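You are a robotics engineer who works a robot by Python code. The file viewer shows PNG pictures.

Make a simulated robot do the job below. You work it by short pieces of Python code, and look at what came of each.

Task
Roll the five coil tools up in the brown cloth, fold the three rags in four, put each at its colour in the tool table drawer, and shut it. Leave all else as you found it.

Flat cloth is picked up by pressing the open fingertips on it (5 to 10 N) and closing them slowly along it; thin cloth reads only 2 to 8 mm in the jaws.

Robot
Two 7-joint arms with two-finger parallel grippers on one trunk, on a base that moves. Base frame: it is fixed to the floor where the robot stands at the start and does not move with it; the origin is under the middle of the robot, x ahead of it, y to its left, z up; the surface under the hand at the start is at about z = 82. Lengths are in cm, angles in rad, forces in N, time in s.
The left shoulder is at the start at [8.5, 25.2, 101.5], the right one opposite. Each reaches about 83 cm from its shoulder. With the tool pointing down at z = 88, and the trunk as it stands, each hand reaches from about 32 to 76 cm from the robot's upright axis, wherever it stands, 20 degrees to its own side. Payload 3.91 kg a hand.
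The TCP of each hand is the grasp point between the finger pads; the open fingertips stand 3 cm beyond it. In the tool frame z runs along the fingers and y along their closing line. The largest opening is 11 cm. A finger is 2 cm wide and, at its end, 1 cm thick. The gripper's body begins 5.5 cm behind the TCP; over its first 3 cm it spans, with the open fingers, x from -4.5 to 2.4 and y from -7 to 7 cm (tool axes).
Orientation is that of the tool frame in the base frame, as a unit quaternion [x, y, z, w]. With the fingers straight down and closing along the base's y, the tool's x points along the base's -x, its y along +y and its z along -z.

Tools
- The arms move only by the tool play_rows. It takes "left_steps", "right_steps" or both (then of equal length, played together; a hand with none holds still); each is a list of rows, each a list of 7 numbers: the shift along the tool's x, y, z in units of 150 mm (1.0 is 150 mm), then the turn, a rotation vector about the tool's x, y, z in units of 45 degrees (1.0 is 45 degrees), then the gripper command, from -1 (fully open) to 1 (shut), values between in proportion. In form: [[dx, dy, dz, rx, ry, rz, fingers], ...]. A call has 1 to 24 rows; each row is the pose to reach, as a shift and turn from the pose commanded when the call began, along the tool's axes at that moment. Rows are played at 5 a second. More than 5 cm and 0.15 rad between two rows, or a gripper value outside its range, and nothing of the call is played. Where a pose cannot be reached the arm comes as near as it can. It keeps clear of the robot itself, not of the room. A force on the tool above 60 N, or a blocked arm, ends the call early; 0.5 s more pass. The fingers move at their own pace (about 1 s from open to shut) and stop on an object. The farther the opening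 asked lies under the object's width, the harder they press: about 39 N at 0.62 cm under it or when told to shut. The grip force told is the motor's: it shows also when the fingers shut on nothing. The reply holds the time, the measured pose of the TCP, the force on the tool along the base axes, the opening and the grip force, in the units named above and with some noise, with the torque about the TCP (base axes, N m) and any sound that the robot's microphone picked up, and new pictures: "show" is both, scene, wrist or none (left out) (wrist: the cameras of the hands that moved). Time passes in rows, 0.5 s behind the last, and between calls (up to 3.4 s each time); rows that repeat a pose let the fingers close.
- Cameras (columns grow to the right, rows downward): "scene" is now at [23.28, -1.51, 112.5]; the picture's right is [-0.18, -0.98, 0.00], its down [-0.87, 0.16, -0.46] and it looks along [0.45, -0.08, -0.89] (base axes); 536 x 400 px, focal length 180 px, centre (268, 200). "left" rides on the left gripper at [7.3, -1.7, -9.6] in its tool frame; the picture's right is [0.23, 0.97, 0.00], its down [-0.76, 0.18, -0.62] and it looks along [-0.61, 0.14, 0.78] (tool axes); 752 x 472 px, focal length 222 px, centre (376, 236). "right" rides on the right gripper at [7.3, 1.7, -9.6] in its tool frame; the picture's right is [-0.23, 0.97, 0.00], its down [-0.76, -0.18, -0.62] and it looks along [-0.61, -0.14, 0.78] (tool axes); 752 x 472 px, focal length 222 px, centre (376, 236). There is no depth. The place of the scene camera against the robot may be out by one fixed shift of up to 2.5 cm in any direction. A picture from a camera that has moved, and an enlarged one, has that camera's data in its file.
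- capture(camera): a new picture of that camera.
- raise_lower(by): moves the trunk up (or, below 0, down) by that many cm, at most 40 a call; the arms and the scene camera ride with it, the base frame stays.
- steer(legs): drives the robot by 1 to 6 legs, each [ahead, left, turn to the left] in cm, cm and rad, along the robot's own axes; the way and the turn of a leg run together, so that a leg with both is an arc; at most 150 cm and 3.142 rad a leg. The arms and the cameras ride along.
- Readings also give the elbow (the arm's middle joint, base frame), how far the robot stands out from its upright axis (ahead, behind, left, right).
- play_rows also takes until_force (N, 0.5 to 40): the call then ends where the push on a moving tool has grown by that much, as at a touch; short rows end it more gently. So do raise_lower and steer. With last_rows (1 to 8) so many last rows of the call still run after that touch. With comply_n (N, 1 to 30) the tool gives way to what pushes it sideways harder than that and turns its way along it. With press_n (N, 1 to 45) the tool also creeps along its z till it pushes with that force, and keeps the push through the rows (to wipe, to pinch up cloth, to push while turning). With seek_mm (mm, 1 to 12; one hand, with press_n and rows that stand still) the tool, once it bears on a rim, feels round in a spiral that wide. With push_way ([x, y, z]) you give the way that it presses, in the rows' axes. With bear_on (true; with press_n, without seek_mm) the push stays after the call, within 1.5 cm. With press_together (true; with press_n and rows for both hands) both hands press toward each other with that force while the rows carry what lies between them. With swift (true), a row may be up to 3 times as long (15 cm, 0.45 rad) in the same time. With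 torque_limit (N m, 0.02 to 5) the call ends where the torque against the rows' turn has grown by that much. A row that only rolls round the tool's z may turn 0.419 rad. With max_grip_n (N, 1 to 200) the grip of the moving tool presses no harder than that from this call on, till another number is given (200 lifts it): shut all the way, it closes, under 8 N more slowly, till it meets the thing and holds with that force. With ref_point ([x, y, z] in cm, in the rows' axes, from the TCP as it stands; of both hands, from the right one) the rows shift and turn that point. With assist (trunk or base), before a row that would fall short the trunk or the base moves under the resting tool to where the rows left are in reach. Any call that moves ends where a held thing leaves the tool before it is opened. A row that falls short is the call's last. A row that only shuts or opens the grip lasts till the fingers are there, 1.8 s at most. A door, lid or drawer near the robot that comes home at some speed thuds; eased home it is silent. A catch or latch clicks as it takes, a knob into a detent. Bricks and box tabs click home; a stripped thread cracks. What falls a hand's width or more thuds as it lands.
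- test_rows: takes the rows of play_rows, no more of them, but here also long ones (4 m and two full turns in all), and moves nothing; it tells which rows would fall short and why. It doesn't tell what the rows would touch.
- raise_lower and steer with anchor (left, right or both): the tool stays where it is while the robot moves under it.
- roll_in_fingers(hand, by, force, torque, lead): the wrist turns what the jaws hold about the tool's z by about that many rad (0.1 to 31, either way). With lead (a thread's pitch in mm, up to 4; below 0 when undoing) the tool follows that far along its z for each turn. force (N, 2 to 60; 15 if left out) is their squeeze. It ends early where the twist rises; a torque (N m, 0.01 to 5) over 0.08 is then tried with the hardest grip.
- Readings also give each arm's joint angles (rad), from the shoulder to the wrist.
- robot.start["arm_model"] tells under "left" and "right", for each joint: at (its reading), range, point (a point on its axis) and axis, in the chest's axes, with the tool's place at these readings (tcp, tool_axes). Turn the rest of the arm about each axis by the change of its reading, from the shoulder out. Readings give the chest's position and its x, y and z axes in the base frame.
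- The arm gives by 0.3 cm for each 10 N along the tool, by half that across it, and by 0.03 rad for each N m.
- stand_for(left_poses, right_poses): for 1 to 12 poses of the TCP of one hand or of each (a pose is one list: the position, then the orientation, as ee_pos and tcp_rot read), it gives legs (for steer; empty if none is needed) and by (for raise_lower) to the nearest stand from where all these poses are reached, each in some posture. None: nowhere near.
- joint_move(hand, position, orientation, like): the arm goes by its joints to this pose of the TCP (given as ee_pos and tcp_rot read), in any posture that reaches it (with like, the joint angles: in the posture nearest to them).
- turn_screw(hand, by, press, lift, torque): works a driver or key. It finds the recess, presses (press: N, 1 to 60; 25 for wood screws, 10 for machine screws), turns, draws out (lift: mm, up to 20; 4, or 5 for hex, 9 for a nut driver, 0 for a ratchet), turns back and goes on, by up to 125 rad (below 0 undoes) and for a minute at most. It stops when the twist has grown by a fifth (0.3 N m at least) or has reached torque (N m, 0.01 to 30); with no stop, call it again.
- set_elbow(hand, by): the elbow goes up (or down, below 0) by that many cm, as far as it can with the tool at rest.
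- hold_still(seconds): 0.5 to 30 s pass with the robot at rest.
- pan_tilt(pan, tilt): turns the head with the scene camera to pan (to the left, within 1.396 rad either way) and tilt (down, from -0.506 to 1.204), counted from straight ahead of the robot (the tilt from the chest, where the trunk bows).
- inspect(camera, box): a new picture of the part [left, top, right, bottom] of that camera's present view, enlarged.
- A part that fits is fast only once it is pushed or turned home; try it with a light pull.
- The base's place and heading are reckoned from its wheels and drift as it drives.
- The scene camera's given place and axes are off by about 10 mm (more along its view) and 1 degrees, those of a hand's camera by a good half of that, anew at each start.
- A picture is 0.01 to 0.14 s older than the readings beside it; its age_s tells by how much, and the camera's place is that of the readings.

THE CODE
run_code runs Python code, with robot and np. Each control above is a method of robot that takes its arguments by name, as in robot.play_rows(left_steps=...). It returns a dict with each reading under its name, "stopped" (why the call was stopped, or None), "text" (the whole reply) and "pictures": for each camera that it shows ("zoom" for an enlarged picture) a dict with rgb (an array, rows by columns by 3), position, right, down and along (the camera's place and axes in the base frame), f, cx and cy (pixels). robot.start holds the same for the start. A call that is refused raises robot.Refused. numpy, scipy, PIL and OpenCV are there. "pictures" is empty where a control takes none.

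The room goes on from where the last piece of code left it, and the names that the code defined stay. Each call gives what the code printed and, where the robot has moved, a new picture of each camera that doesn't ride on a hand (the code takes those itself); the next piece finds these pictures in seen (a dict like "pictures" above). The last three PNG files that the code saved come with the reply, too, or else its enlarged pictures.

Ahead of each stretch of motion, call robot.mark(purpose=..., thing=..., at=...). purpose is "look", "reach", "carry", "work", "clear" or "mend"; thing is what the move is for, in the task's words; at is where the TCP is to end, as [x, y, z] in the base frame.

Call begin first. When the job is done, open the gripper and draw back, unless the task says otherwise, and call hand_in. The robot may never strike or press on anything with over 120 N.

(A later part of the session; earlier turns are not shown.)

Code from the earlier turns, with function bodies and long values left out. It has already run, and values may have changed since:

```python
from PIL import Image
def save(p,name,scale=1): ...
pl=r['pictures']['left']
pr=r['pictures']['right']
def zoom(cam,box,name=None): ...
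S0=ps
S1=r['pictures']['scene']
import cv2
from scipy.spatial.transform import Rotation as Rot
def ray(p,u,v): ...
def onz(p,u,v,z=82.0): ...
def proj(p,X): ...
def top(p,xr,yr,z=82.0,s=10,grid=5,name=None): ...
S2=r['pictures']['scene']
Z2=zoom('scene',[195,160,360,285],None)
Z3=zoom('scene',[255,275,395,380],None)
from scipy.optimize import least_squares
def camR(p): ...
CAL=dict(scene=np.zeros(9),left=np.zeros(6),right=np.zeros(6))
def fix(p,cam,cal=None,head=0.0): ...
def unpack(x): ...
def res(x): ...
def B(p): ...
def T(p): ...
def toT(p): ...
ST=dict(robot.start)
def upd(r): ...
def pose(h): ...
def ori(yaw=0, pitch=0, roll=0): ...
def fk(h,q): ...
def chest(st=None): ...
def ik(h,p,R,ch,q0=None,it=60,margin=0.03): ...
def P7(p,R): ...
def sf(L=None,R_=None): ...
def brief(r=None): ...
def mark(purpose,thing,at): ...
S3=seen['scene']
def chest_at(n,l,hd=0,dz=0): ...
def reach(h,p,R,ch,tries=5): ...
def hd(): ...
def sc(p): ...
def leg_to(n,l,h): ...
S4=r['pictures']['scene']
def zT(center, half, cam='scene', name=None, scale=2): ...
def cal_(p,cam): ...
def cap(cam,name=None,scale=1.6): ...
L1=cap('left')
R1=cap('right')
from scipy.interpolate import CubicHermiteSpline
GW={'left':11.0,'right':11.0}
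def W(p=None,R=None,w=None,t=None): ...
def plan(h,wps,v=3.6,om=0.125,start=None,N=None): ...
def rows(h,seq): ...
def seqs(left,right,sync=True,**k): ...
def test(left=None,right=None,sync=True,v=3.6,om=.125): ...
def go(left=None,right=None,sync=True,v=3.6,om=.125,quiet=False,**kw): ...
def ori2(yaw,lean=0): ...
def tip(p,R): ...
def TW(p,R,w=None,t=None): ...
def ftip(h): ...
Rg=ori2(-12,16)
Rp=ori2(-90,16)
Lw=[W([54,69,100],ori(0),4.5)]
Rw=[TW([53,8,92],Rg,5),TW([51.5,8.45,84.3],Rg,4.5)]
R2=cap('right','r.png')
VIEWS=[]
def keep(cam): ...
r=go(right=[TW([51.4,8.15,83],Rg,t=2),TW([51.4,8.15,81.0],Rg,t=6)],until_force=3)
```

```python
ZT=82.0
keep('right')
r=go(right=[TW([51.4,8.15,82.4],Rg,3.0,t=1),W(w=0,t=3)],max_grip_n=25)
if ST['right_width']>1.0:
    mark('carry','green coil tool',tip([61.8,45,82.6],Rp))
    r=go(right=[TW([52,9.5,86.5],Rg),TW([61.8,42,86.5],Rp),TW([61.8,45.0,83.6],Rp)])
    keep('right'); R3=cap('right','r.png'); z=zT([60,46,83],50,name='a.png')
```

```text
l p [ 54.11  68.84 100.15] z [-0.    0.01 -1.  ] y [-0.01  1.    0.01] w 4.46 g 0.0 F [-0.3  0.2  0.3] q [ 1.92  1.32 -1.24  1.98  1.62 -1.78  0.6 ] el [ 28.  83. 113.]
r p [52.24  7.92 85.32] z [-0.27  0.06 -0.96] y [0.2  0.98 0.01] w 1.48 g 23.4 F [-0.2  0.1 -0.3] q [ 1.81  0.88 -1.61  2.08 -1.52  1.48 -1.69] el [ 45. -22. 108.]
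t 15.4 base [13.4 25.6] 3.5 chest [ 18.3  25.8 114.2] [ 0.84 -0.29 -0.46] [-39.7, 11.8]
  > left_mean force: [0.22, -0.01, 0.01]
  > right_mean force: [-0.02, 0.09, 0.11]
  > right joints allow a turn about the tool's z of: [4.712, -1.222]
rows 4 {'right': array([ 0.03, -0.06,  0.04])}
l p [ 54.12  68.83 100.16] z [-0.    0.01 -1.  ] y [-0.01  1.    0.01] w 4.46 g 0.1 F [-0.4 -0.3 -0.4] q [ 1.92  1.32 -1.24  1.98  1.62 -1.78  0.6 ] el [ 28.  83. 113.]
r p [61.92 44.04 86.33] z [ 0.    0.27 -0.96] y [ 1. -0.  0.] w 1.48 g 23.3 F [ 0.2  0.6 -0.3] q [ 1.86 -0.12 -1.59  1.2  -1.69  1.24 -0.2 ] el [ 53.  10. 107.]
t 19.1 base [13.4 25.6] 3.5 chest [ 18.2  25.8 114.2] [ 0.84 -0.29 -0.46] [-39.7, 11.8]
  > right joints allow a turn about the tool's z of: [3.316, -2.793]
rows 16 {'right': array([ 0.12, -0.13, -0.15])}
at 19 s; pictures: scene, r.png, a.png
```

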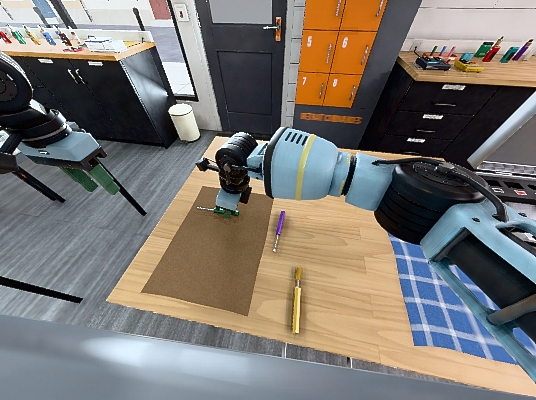

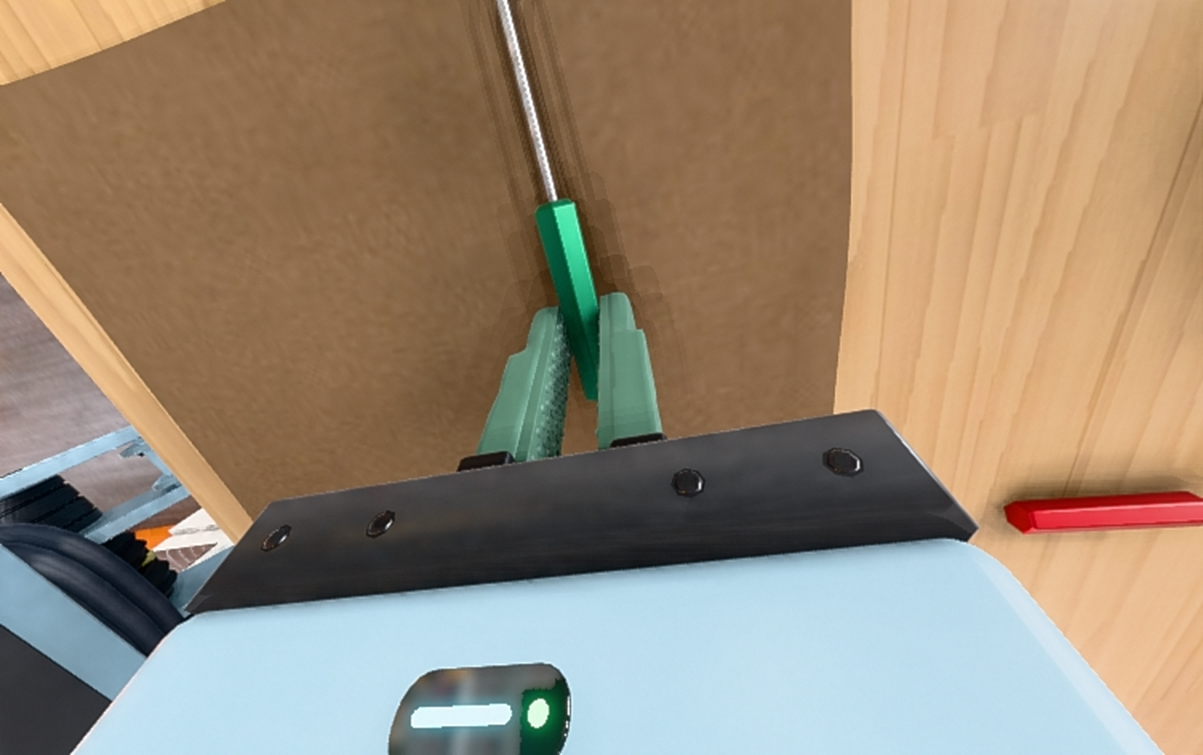

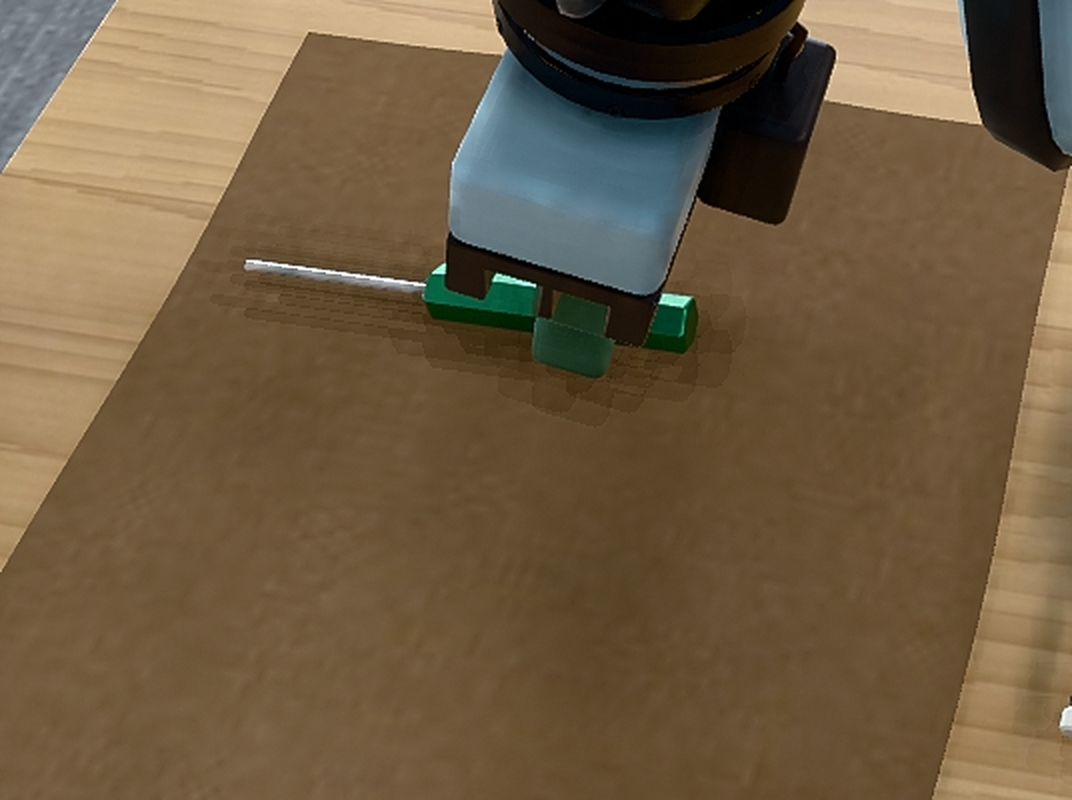

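```python
r=go(right=[TW([61.8,45.0,82.6],Rp,t=2),W(w=2.4,t=2)],quiet=True)
Rb=ori2(-79.5,16)
mark('reach','blue coil tool',tip([78.9,10.9,82.4],Rb))
wp=[TW([61.8,44.3,86],Rp,2.6),TW([77.5,12.5,87.5],Rb,4.5),TW([78.9,10.9,84.3],Rb)]
test(right=wp+[TW([78.9,10.9,82.4],Rb)])
r=go(right=wp)
keep('right'); R3=cap('right','r.png'); z=zT([60,46,83],50)
a=top(R3,(70,88),(0,18),z=82.8,s=35,grid=2,name='tmp.png'); b=top(z,(52,70),(37,55),z=82.9,s=35,grid=2,name='tmp.png')
Image.fromarray(np.hstack([a,b])).save('a.png')
```

```text
13 rows: every row is in reach
l p [ 54.12  68.84 100.16] z [-0.    0.01 -1.  ] y [-0.01  1.    0.01] w 4.46 g 0.0 F [-0.1 -0.   0.7] q [ 1.92  1.32 -1.24  1.98  1.62 -1.78  0.6 ] el [ 28.  83. 113.]
r p [79.22 10.17 87.39] z [-0.06  0.27 -0.96] y [ 0.98  0.18 -0.01] w 4.48 g 0.1 F [-0.3  0.6  0. ] q [ 1.86  0.45 -1.44  0.97 -1.47  1.42 -1.21] el [ 53.  -9. 108.]
t 23.2 base [13.4 25.6] 3.5 chest [ 18.3  25.8 114.2] [ 0.84 -0.29 -0.46] [-39.7, 11.8]
  > right joints allow a turn about the tool's z of: [4.189, -1.745]
rows 12 {'right': array([0.17, 0.08, 0.21])}
at 23 s; pictures: scene, r.png, tmp.png, a.png
```

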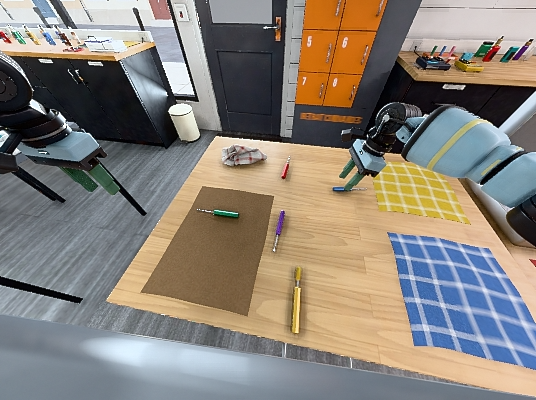

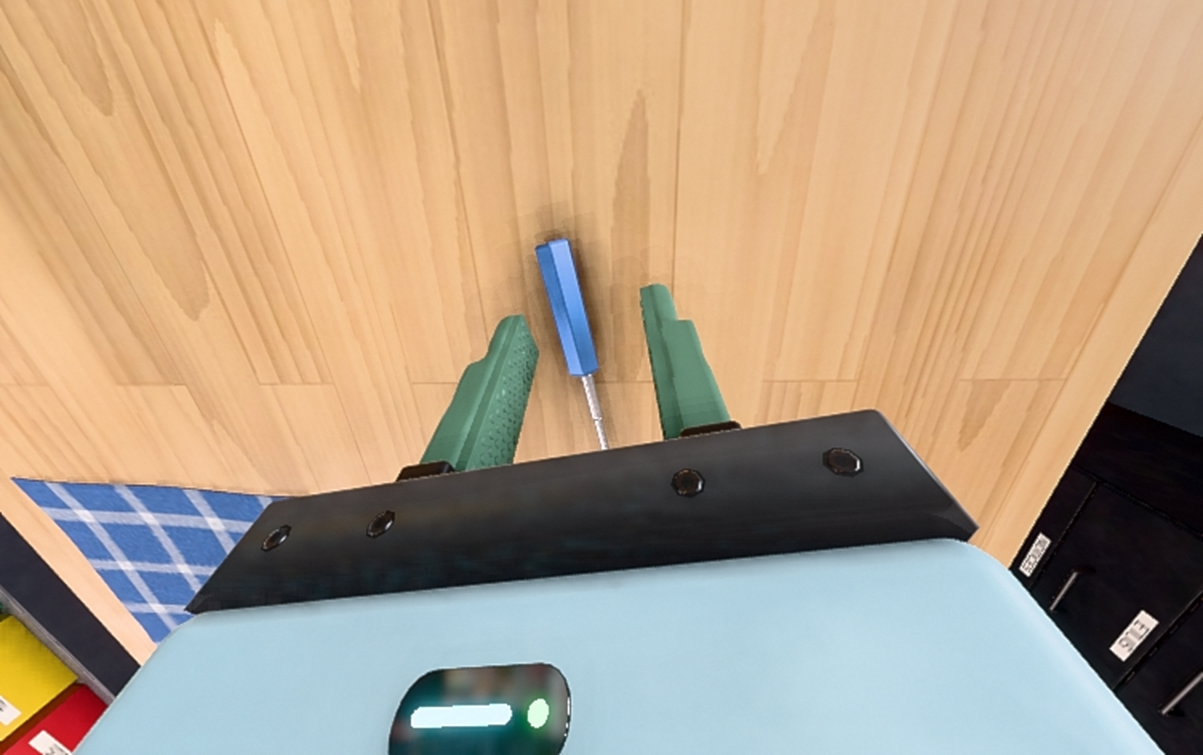

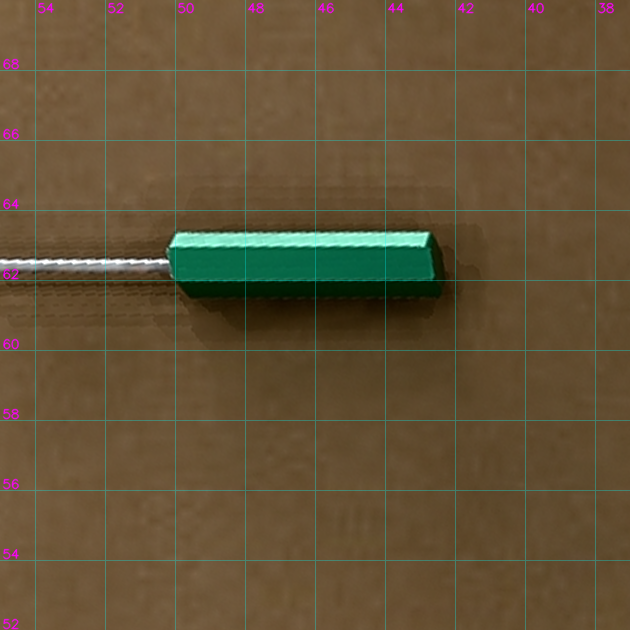

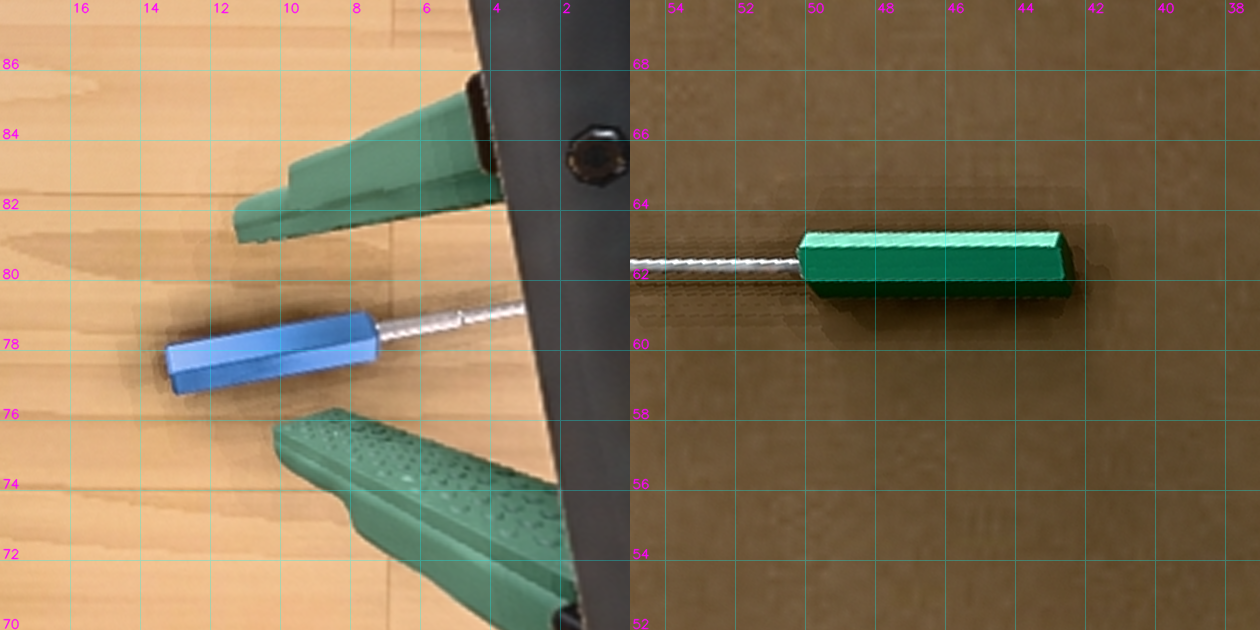

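```python
def top(p,xr,yr,z=82.0,s=10,grid=5,name=None):
    xs=xr[1]-(np.arange(int((xr[1]-xr[0])*s))+.5)/s; ys=yr[1]-(np.arange(int((yr[1]-yr[0])*s))+.5)/s
    X,Y=np.meshgrid(xs,ys,indexing='ij'); P=np.stack([X,Y,np.full_like(X,z)],-1)
    uv=proj(p,P)-0.5; a=(P-np.array(p['position']))@np.array(p['along']); uv[a<=0]=-10
    im=cv2.remap(np.asarray(p['rgb']).astype(np.uint8),uv[...,0].astype(np.float32),uv[...,1].astype(np.float32),cv2.INTER_CUBIC)
    if grid:
        ov=im.copy()
        gx=np.arange(np.ceil(xr[0]/grid)*grid,xr[1],grid); gy=np.arange(np.ceil(yr[0]/grid)*grid,yr[1],grid)
        for x in gx: r=int((xr[1]-x)*s); cv2.line(ov,(0,r),(im.shape[1],r),(0,255,255),1)
        for y in gy: c=int((yr[1]-y)*s); cv2.line(ov,(c,0),(c,im.shape[0]),(0,255,255),1)
        im=cv2.addWeighted(ov,.25,im,.75,0)
        for x in gx: cv2.putText(im,'%g'%x,(2,int((xr[1]-x)*s)-2),0,.42,(255,0,255),1,cv2.LINE_AA)
        for y in gy: cv2.putText(im,'%g'%y,(int((yr[1]-y)*s)+2,12),0,.42,(255,0,255),1,cv2.LINE_AA)
    if name: Image.fromarray(im).save(name)
    return im
def unfix(q,cam,head):
    p=dict(q)
    for k in ('position','right','down','along'): p[k]=B(q[k])
    c=CAL[cam]; R=camR(p)@Rot.from_rotvec(c[3:6]).as_matrix().T
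    pos=p['position']-R@c[:3]-(Rot.from_rotvec([0,0,head]).apply(c[6:9]) if cam=='scene' else 0)
    p.update(position=pos,right=R[:,0],down=R[:,1],along=R[:,2]); return p
h1=hd(); b1=tuple(ST['robot x, y, heading'])
def addv(p,cam,grp,head): VIEWS.append(dict(p=p,cam=cam,head=head,grp=grp))
for v in VIEWS: v['grp']=1
addv(unfix(L1,'left',h1),'left',1,h1); addv(unfix(R1,'right',h1),'right',1,h1); addv(S4,'scene',1,h1)
for box in ([370,220,536,380],[250,240,410,370],[90,170,300,330],[330,140,490,260]): addv(zoom('scene',box),'scene',1,h1)
for p,c in ((S0,'scene'),(S1,'scene'),(S2,'scene'),(S3,'scene'),(Z2,'scene'),(Z3,'scene'),(pl,'left'),(pr,'right')): addv(p,c,0,0.0)
XR=(34,106);YR=(-32,68);SS=10
def rect(v):
    q=toT(fix(v['p'],v['cam'],head=v['head'])); im=top(q,XR,YR,z=82.0,s=SS,grid=0)
    g=cv2.cvtColor(im,cv2.COLOR_RGB2GRAY).astype(np.float32)+0.5*(im[...,0].astype(np.float32)-im[...,2])
    m=(im.max(2)>0).astype(np.uint8)
    g=cv2.GaussianBlur(g,(0,0),1.3); return q,g,cv2.erode(m,np.ones((45,45),np.uint8)),im
RC=[rect(v) for v in VIEWS]
# keep away from things with height
bad=np.zeros_like(RC[0][2])
def blk(n0,n1,l0,l1): bad[int((XR[1]-n1)*SS):int((XR[1]-n0)*SS),max(0,int((YR[1]-l1)*SS)):int((YR[1]-l0)*SS)]=1
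for a in ((35,54,20,28),(40,59,4,13),(51,70,26.5,33),(75,85,2,17),(78,99,27,35),(82,106,37,63),(58,66,39,58)): blk(*a)
ref=[i for i,v in enumerate(VIEWS) if v['cam']=='scene' and v['grp']==1 and v['p']['f']>200]
tracks=[]
for i in ref:
    q,g,m,im=RC[i]; cs=cv2.goodFeaturesToTrack(g,45,0.004,28,mask=(m*(1-bad)).astype(np.uint8),blockSize=11)
    for c in cs[:,0].astype(int):
        x,y=c; hw=16; sr=14
        if min(x,y)<hw+sr or y+hw+sr>=g.shape[0] or x+hw+sr>=g.shape[1]: continue
        tpl=g[y-hw:y+hw+1,x-hw:x+hw+1]; P=lambda x,y:np.array([XR[1]-(y+.5)/SS,YR[1]-(x+.5)/SS,82.0]); tr=[(i,proj(q,P(x,y)))]
        for j,(q2,g2,m2,_) in enumerate(RC):
            if j==i or not m2[y,x]: continue
            s=cv2.matchTemplate(g2[y-hw-sr:y+hw+sr+1,x-hw-sr:x+hw+sr+1],tpl,cv2.TM_CCOEFF_NORMED); a,b=np.unravel_index(s.argmax(),s.shape)
            if s[a,b]<.88 or min(a,b)<2 or max(a,b)>2*sr-2: continue
            s2=s.copy(); s2[max(0,a-4):a+5,max(0,b-4):b+5]=-1
            if s2.max()>s[a,b]-.06: continue
            da=.5*(s[a-1,b]-s[a+1,b])/(s[a-1,b]-2*s[a,b]+s[a+1,b]); db=.5*(s[a,b-1]-s[a,b+1])/(s[a,b-1]-2*s[a,b]+s[a,b+1])
            tr.append((j,proj(q2,P(x+b-sr+db,y+a-sr+da))))
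        if len(tr)>1: tracks.append(tr)
cnt=np.zeros(len(VIEWS),int)
for tr in tracks:
    for j,_ in tr: cnt[j]+=1
print(len(tracks),[(v['cam'][0],v['grp'],c) for v,c in zip(VIEWS,cnt)])
p=zoom('right',[290,160,450,260]); save(p,'a.png',1.5); ZR=p
p=zoom('left',[300,160,460,260]); save(p,'b.png',1.5); ZL=p
```

```text
66 [('r', 1, np.int64(21)), ('l', 1, np.int64(3)), ('s', 1, np.int64(43)), ('r', 1, np.int64(18)), ('r', 1, np.int64(0)), ('r', 1, np.int64(17)), ('l', 1, np.int64(3)), ('r', 1, np.int64(41)), ('s', 1, np.int64(62)), ('s', 1, np.int64(55)), ('s', 1, np.int64(7)), ('s', 1, np.int64(7)), ('s', 1, np.int64(24)), ('s', 0, np.int64(58)), ('s', 0, np.int64(54)), ('s', 0, np.int64(22)), ('s', 0, np.int64(33)), ('s', 0, np.int64(4)), ('s', 0, np.int64(0)), ('l', 0, np.int64(2)), ('r', 0, np.int64(39))]
at 23 s; pictures: a.png, b.png
```

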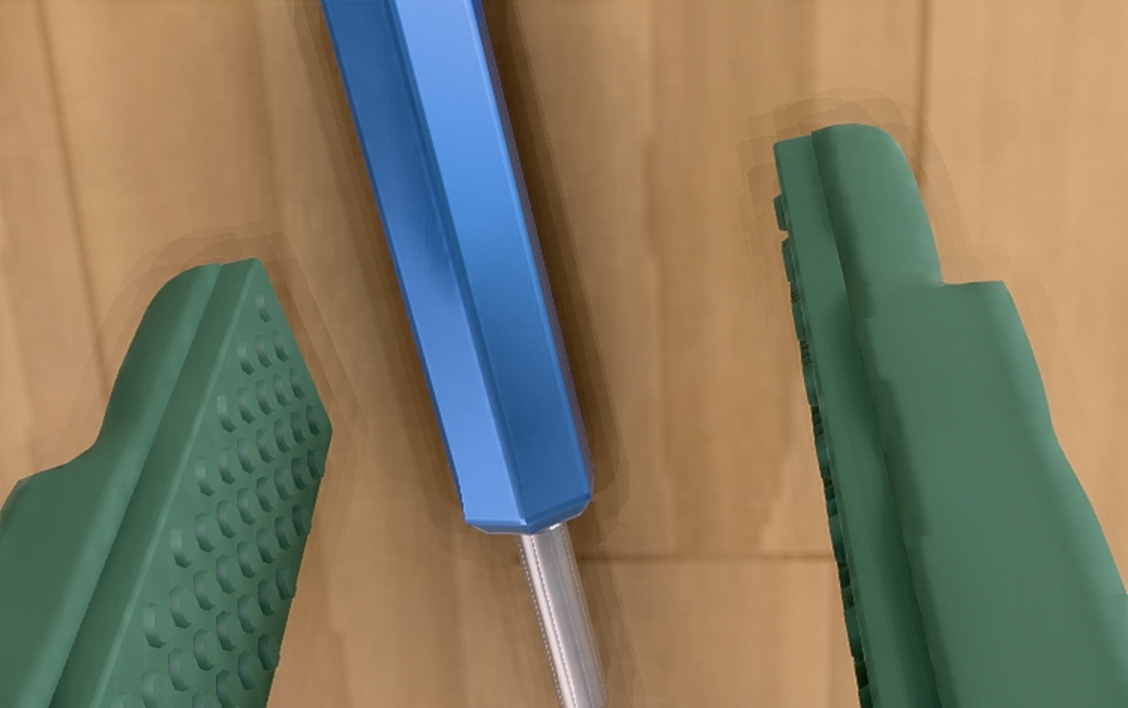

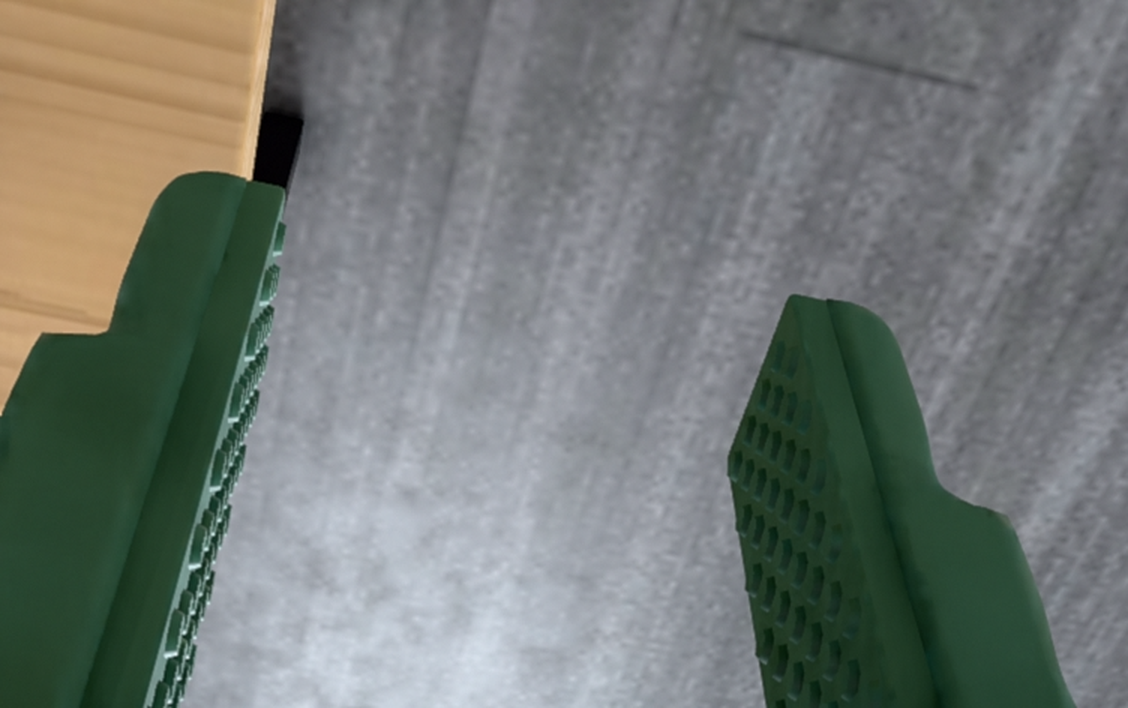

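```python
def toolcam(p,h,st):
    R=Rot.from_quat(st[h+'_tcp_rot']).inv(); q=dict(p); q['position']=R.apply(np.array(p['position'])-st[h+'_ee_pos'])
    for k in ('right','down','along'): q[k]=R.apply(p[k])
    return q
FING=[]
def addf(p,h,st,s,pts_,sig):
    w=st[h+'_width']/2+.05
    for (x,y),uv in pts_.items(): FING.append((toolcam(p,h,st),h,np.array([x*1.0,y*w,3.0]),np.array(uv)/s,sig))
addf(ZR,'right',ST,1.5,{(1,-1):(258,258),(-1,-1):(331,432),(1,1):(775,145)},.004)
addf(ZL,'left',ST,1.5,{(1,-1):(283,187),(1,1):(792,294),(-1,1):(728,460)},.004)
addf(pr,'right',robot.start,1.6,{(1,-1):(447,331),(-1,-1):(468,367),(1,1):(729,268)},.005)
addf(pl,'left',robot.start,1.6,{(1,-1):(457,282),(1,1):(735,338),(-1,1):(715,373)},.005)
ix={id(v['p']):i for i,v in enumerate(VIEWS)}; I=lambda p:ix[id(p)]
man=[[(I(S0),np.array((160,392))/2.5),(I(Z2),np.array((149,232))/2),(I(pl),np.array((952,352))/1.6),(I(S4),np.array((352,731))/2.5)],
[(I(S0),np.array((416,441))/2.5),(I(Z2),np.array((491,553))/2),(I(pl),np.array((636,21))/1.6),(I(S4),np.array((620,791))/2.5)],
[(I(S0),np.array((553,212))/2.5),(I(Z2),np.array((994,191))/2),(I(S4),np.array((685,490))/2.5),(6,np.array((263,120.5))),(7,np.array((574.5,609.5-472)))],
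[(I(S4),np.array((505,465))/2.5),(6,np.array((447.5,175.5)))],
[(I(S4),np.array((948,527))/2.5),(6,np.array((52,216))),(7,np.array((371,643-472)))][:1]+[(7,np.array((371,643-472)))],
[(I(S4),np.array((921,400))/2.5),(6,np.array((52,216)))]]
TR=tracks+man
def unp(x): return dict(scene=x[:9],left=x[9:15],right=x[15:21])
def res(x,full=False):
    cal=unp(x); F=[]
    for v in VIEWS:
        q=toT(fix(v['p'],v['cam'],cal,head=v['head']))
        if v['grp']==0:
            Rz=Rot.from_rotvec([0,0,x[23]]); q['position']=Rz.apply(q['position'])+[x[21],x[22],0]
            for k in ('right','down','along'): q[k]=Rz.apply(q[k])
        F.append(q)
    r=[];per={}
    for n,tr in enumerate(TR):
        P=np.array([onz(F[j],*uv,82.05)[:2] for j,uv in tr]); s=np.array([.06+.004*np.sum((np.r_[p,82]-F[j]['position'])**2)/(F[j]['position'][2]-82)*(.5 if F[j]['f']>300 else 1) for p,(j,_) in zip(P,tr)])
        if n>=len(tracks): s=s*.4
        m=(P/s[:,None]**2).sum(0)/(1/s**2).sum(); r+=list(((P-m)/s[:,None]).ravel()*.6)
        for p,(j,_) in zip(P,tr): per.setdefault(j,[]).append(p-m)
    for q,h,P,uv,sig in FING: q2=fix(q,h,cal); r+=list((proj(q2,P)-uv)/q['f']/sig)
    r+=list(x[:3]/.7)+list(x[3:6]/.015)+list(x[6:9]/1.3)+list(x[9:12]/.4)+list(x[12:15]/.009)+list(x[15:18]/.4)+list(x[18:21]/.009)+list(x[21:23]/.7)+[x[23]/.01]
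    return (per,F) if full else np.array(r)
x0=np.r_[CAL['scene'],CAL['left'],CAL['right'],0,0,0]
sol=least_squares(res,x0,loss='soft_l1',x_scale=np.r_[[1]*3,[.02]*3,[1]*3,[1]*3,[.02]*3,[1]*3,[.02]*3,1,1,.02]); np.set_printoptions(precision=3)
print(unp(sol.x),sol.x[21:]); per,F=res(sol.x,True)
for j in sorted(per): print(j,VIEWS[j]['cam'],len(per[j]),np.median(per[j],0),np.std(per[j],0))
print(sol.fun[-24-2*len(FING):-24]); np.set_printoptions(precision=2)
CAL.update(unp(sol.x))
R3=cap('right'); z=zT([60,46,83],50)
a=top(R3,(70,88),(0,18),z=82.8,s=35,grid=2); b=top(z,(52,70),(37,55),z=82.9,s=35,grid=2)
Image.fromarray(np.hstack([a,b])).save('a.png')
```

```text
{'scene': array([ 0.769, -0.079, -0.097,  0.014, -0.011, -0.007, -1.199,  1.514, -0.009]), 'left': array([ 0.208, -0.285,  0.076, -0.011, -0.001,  0.002]), 'right': array([ 0.725, -0.101,  0.193, -0.01 , -0.005,  0.006])} [ 0.042  0.537 -0.009]
0 right 21 [-0.099 -0.207] [0.033 0.057]
1 left 3 [ 0.017 -0.094] [0.052 0.13 ]
2 scene 43 [0.055 0.026] [0.028 0.085]
3 right 18 [-0.098  0.137] [0.075 0.113]
5 right 17 [0.204 0.003] [0.083 0.041]
6 left 6 [-0.044  0.03 ] [0.049 0.097]
7 right 43 [-0.049 -0.129] [0.042 0.057]
8 scene 68 [0.052 0.038] [0.039 0.079]
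9 scene 55 [0.039 0.006] [0.023 0.065]
10 scene 7 [0.007 0.059] [0.014 0.034]
11 scene 7 [0.021 0.101] [0.064 0.05 ]
12 scene 24 [0.045 0.016] [0.02  0.052]
13 scene 61 [-0.116 -0.158] [0.057 0.057]
14 scene 54 [ 0.006 -0.009] [0.076 0.047]
15 scene 22 [ 0.044 -0.129] [0.065 0.037]
16 scene 33 [-0.067 -0.193] [0.049 0.047]
17 scene 7 [ 0.001 -0.112] [0.033 0.061]
19 left 4 [ 0.038 -0.076] [0.188 0.051]
20 right 39 [0.024 0.168] [0.032 0.098]
[ 2.069 -0.721  2.283 -0.257 -0.337 -0.396  0.676 -0.009 -1.31  -0.637 -1.476  0.206 -0.652 -0.208  0.33   0.771 -2.772  0.501  1.963 -0.083  0.054
 -0.368  0.061  0.513]
at 23 s; pictures: a.png
```

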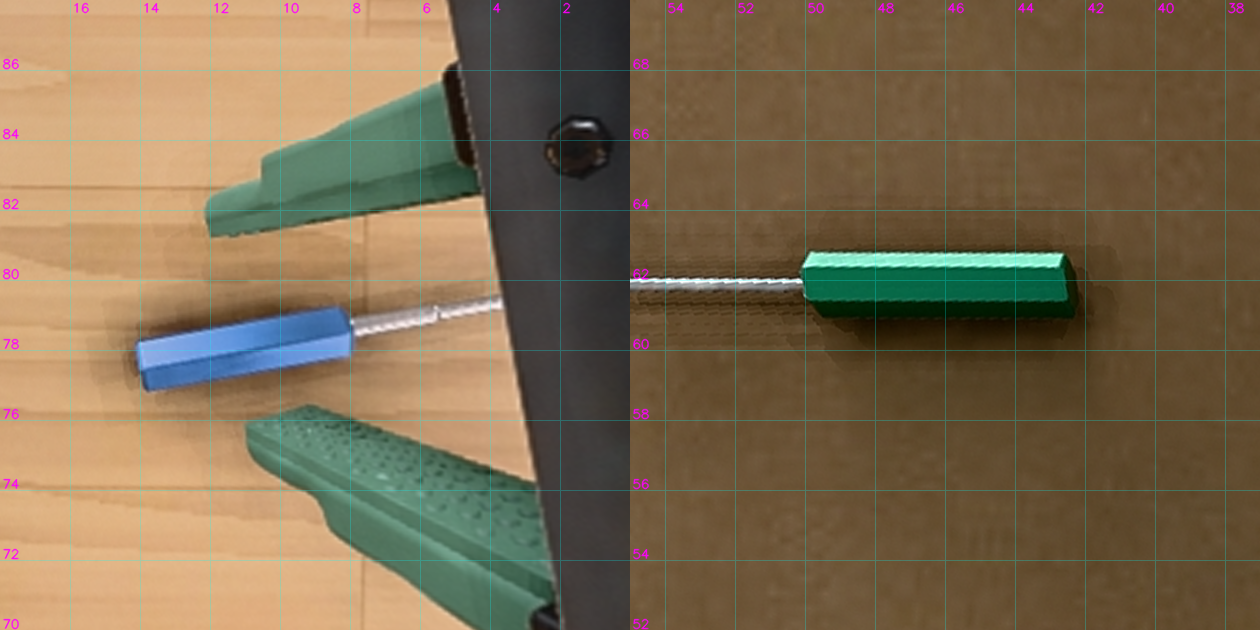

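```python
r=go(right=[TW([78.2,10.9,82.95],Rb,4.0,t=2),TW([78.2,10.9,82.4],Rb,3.0,t=1),W(w=0,t=3)],max_grip_n=25)
w=ST['right_width']
if w>1.0:
    nb=61.8-0.78-1.3-(w+.05)/2
    mark('carry','blue coil tool',tip([nb,47,82.6],Rp))
    r=go(right=[TW([77,13,87],Rb),TW([nb,43.5,87],Rp),TW([nb,47,84.2],Rp)])
    R3=cap('right','r.png'); z=zT([60,46,83],50,name='a.png'); print(nb,proj(z,ftip('right')+[-.75-.5,0,0])*2)
```

```text
l p [ 54.11  68.84 100.15] z [-0.    0.01 -1.  ] y [-0.01  1.    0.01] w 4.46 g 0.1 F [ 0.1 -0.2  1.1] q [ 1.92  1.32 -1.24  1.98  1.62 -1.78  0.6 ] el [ 28.  83. 113.]
r p [78.15 10.07 85.24] z [-0.05  0.27 -0.96] y [ 0.98  0.18 -0.  ] w 1.5 g 22.5 F [-0.5 -0.5 -0.7] q [ 1.82  0.48 -1.45  1.02 -1.49  1.37 -1.19] el [ 53. -10. 107.]
t 25.2 base [13.4 25.6] 3.5 chest [ 18.3  25.8 114.2] [ 0.84 -0.29 -0.46] [-39.7, 11.8]
  > left_mean force: [0.1, -0.2, -0.01]
  > right_mean force: [-0.32, -0.12, 0.04]
  > right joints allow a turn about the tool's z of: [4.189, -1.745]
rows 6 {'right': array([-0.2 , -0.01, -0.04])}
l p [ 54.12  68.83 100.16] z [-0.    0.01 -1.  ] y [-0.01  1.    0.01] w 4.46 g 0.0 F [-0.1 -0.   0.5] q [ 1.92  1.32 -1.24  1.98  1.62 -1.78  0.6 ] el [ 28.  83. 113.]
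r p [58.74 46.19 87.06] z [ 0.    0.27 -0.96] y [1.   0.01 0.  ] w 1.5 g 23.0 F [0.1 0.4 0.1] q [ 1.86 -0.16 -1.59  1.25 -1.72  1.25 -0.12] el [ 53.  11. 107.]
t 28.3 base [13.4 25.6] 3.5 chest [ 18.1  25.7 114.2] [ 0.84 -0.29 -0.46] [-39.7, 11.8]
  > right joints allow a turn about the tool's z of: [3.142, -2.793]
rows 13 {'right': array([-0.2 ,  0.02, -0.02])}
58.945 [461.86 450.13]
at 28 s; pictures: scene, r.png, a.png
```

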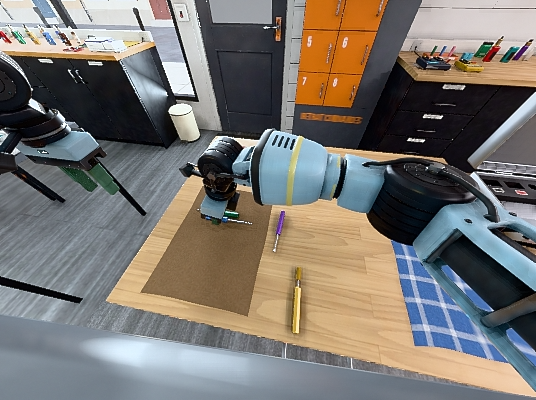

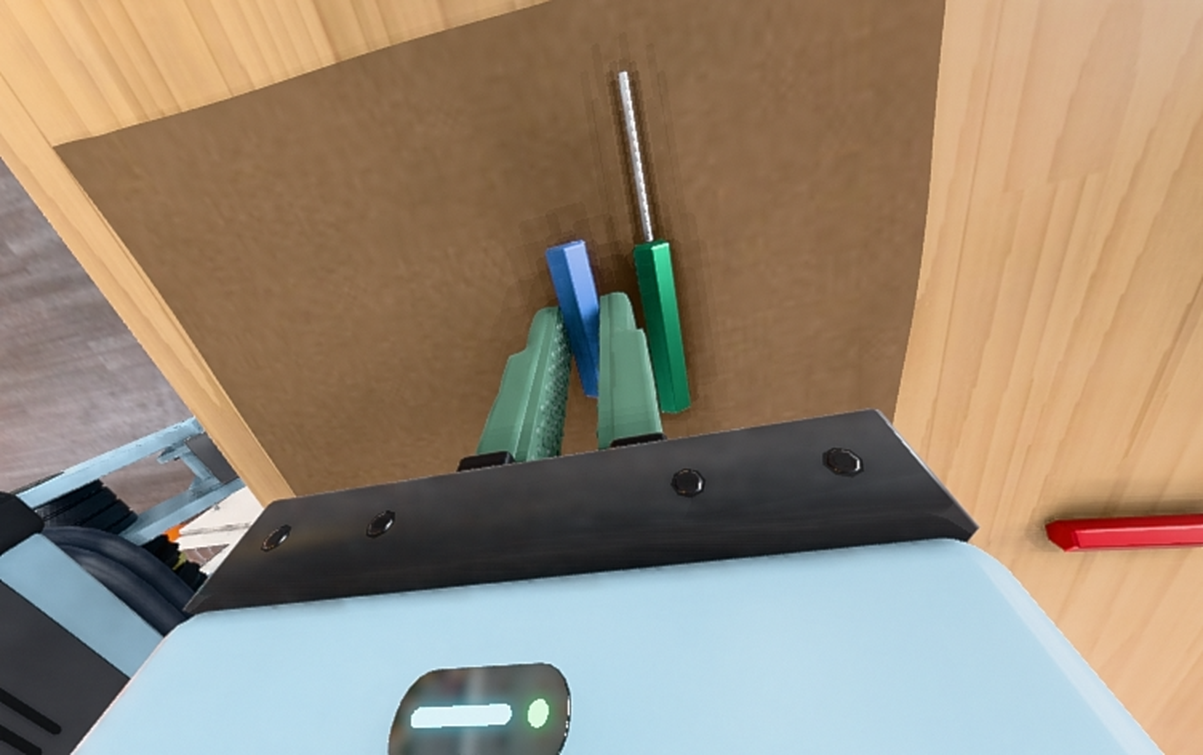

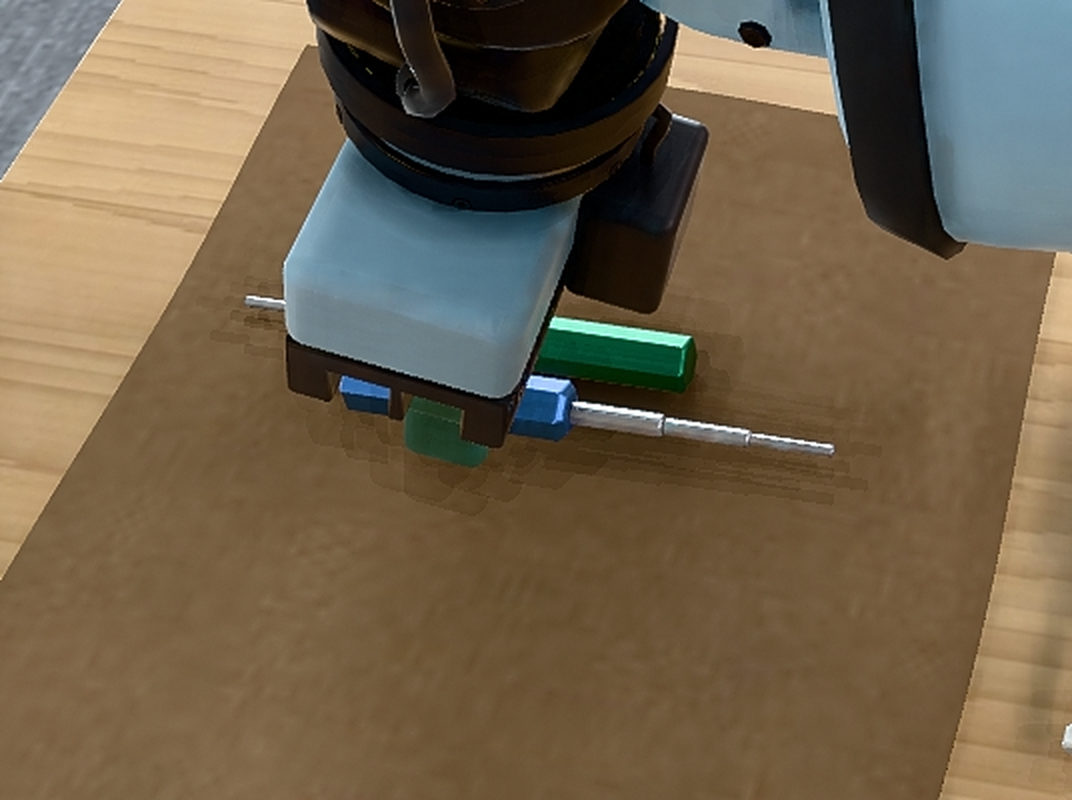

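```python
r=go(right=[TW([58.9,46.8,82.6],Rp,t=3),W(w=2.0,t=2)],quiet=True)
Ry=ori(1)
Rw=[TW([58.9,46.0,86.5],Rp,2.0,t=2),TW([62,25,92],Rp,3),TW([62,-3,94],ori2(-90,5),3.5)]
Lw=[W(t=2),TW([47,48,94],ori(0),4),TW([42.8,26,88],Ry),TW([42.6,23.5,84.3],Ry)]
test(left=Lw,right=Rw,sync=False)
mark('reach','yellow coil tool',tip([42.6,23.5,82.2],Ry))
r=go(left=Lw,right=Rw,sync=False)
keep('left');L3=cap('left','l.png'); z=zT([60,46,83],50)
a=top(L3,(34,52),(15,33),z=82.6,s=35,grid=2); b=top(z,(52,70),(37,55),z=82.9,s=35,grid=2)
Image.fromarray(np.hstack([a,b])).save('a.png')
```

```text
16 rows: every row is in reach
l p [42.47 23.15 87.37] z [ 0.  0. -1.] y [-0.02  1.    0.  ] w 4.01 g 0.0 F [0.2 0.1 0.5] q [ 1.78  0.09 -1.6   2.09  1.31 -1.66  1.95] el [ 51.  53. 105.]
r p [62.08 -3.17 96.87] z [-0.    0.09 -1.  ] y [ 1.  0. -0.] w 3.48 g 0.0 F [-0.7  0.4  1. ] q [ 2.02  1.11 -1.46  1.94 -1.49  1.59 -0.68] el [ 41. -27. 113.]
t 33.8 base [13.4 25.6] 3.5 chest [ 18.3  25.9 114.3] [ 0.84 -0.29 -0.46] [-39.7, 11.8]
  > left joints allow a turn about the tool's z of: [4.887, -1.047]
  > right joints allow a turn about the tool's z of: [3.665, -2.269]
rows 16 {'left': array([-0.13, -0.35,  0.07]), 'right': array([ 0.08,  0.09, -0.12])}
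at 34 s; pictures: scene, l.png, a.png
```

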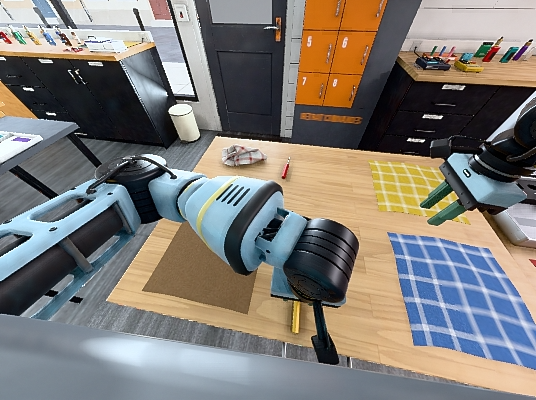

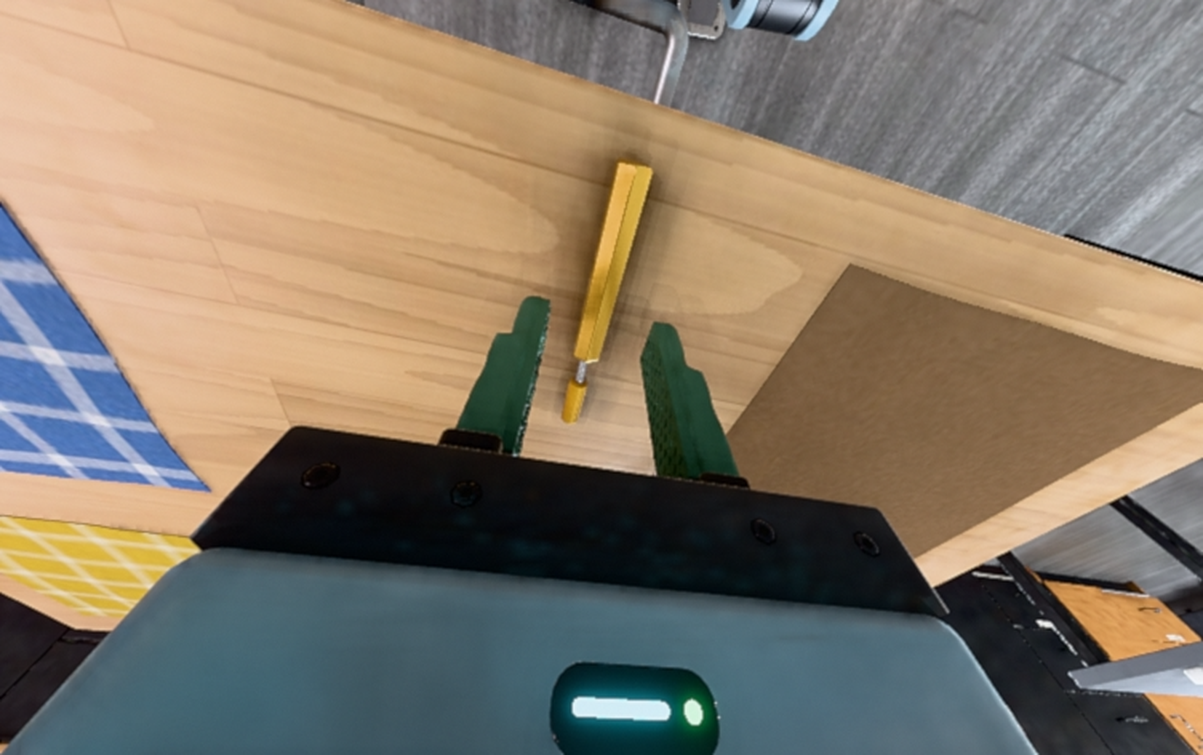

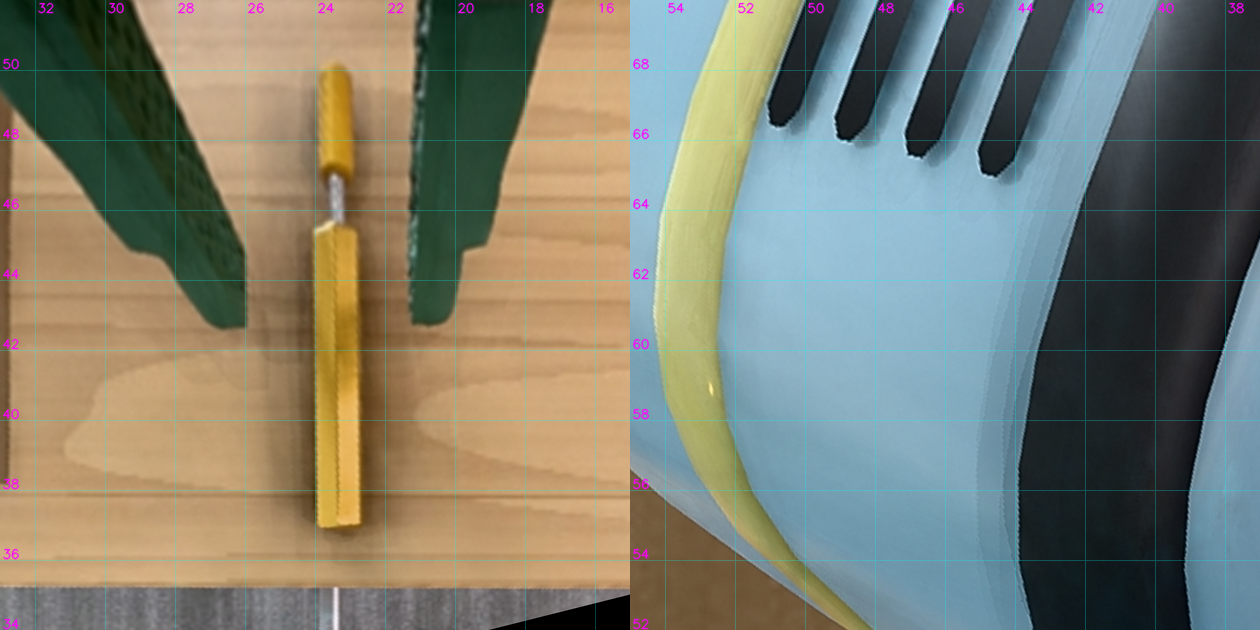

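```python
r=go(left=[TW([42.4,23.4,82.8],Ry,3.6,t=2),TW([42.4,23.4,82.2],Ry,2.6,t=1),W(w=0,t=3)],max_grip_n=25)
Rq=ori(-90)
if ST['left_width']>0.8:
    mark('carry','yellow coil tool',tip([60.35,46.8,83.8],Rq))
    r=go(left=[TW([43.5,25,87],ori(-8)),TW([59.5,45.5,87],Rq),TW([60.35,46.8,84.6],Rq)])
    L3=cap('left','l.png'); top(L3,(53,68),(38,56),z=82.9,s=45,grid=1,name='a.png')
```

```text
l p [42.54 23.74 85.26] z [-0. -0. -1.] y [-0.02  1.   -0.  ] w 1.27 g 24.1 F [ 0.2 -1.  -0.1] q [ 1.74  0.11 -1.63  2.08  1.26 -1.63  1.93] el [ 50.  54. 103.]
r p [62.09 -3.14 96.88] z [-0.01  0.09 -1.  ] y [ 1.    0.   -0.01] w 3.48 g 0.1 F [-0.3 -0.6  0.8] q [ 2.02  1.11 -1.46  1.94 -1.49  1.59 -0.68] el [ 41. -27. 113.]
t 35.8 base [13.4 25.6] 3.5 chest [ 18.3  25.9 114.3] [ 0.84 -0.29 -0.46] [-39.7, 11.8]
  > left_mean force: [-0.42, 0.19, -0.12]
  > right_mean force: [-0.15, -0.09, 0.1]
  > left joints allow a turn about the tool's z of: [4.887, -1.222]
rows 6 {'left': array([0.14, 0.34, 0.06])}
l p [60.46 46.6  87.27] z [-0.  0. -1.] y [ 1. -0. -0.] w 1.27 g 23.5 F [-0.7  0.8  0. ] q [ 1.89  0.73 -1.59  1.87  1.42 -1.49 -0.47] el [ 44.  72. 109.]
r p [62.09 -3.14 96.88] z [-0.01  0.09 -1.  ] y [ 1.    0.   -0.01] w 3.48 g 0.1 F [ 0.  -1.1 -0.3] q [ 2.02  1.11 -1.46  1.94 -1.49  1.59 -0.68] el [ 41. -26. 113.]
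t 39.5 base [13.4 25.6] 3.5 chest [ 18.3  25.9 114.2] [ 0.84 -0.29 -0.46] [-39.7, 11.8]
  > left joints allow a turn about the tool's z of: [2.443, -3.491]
rows 16 {'left': array([ 0.11, -0.2 , -0.33])}
at 39 s; pictures: scene, l.png, a.png
```

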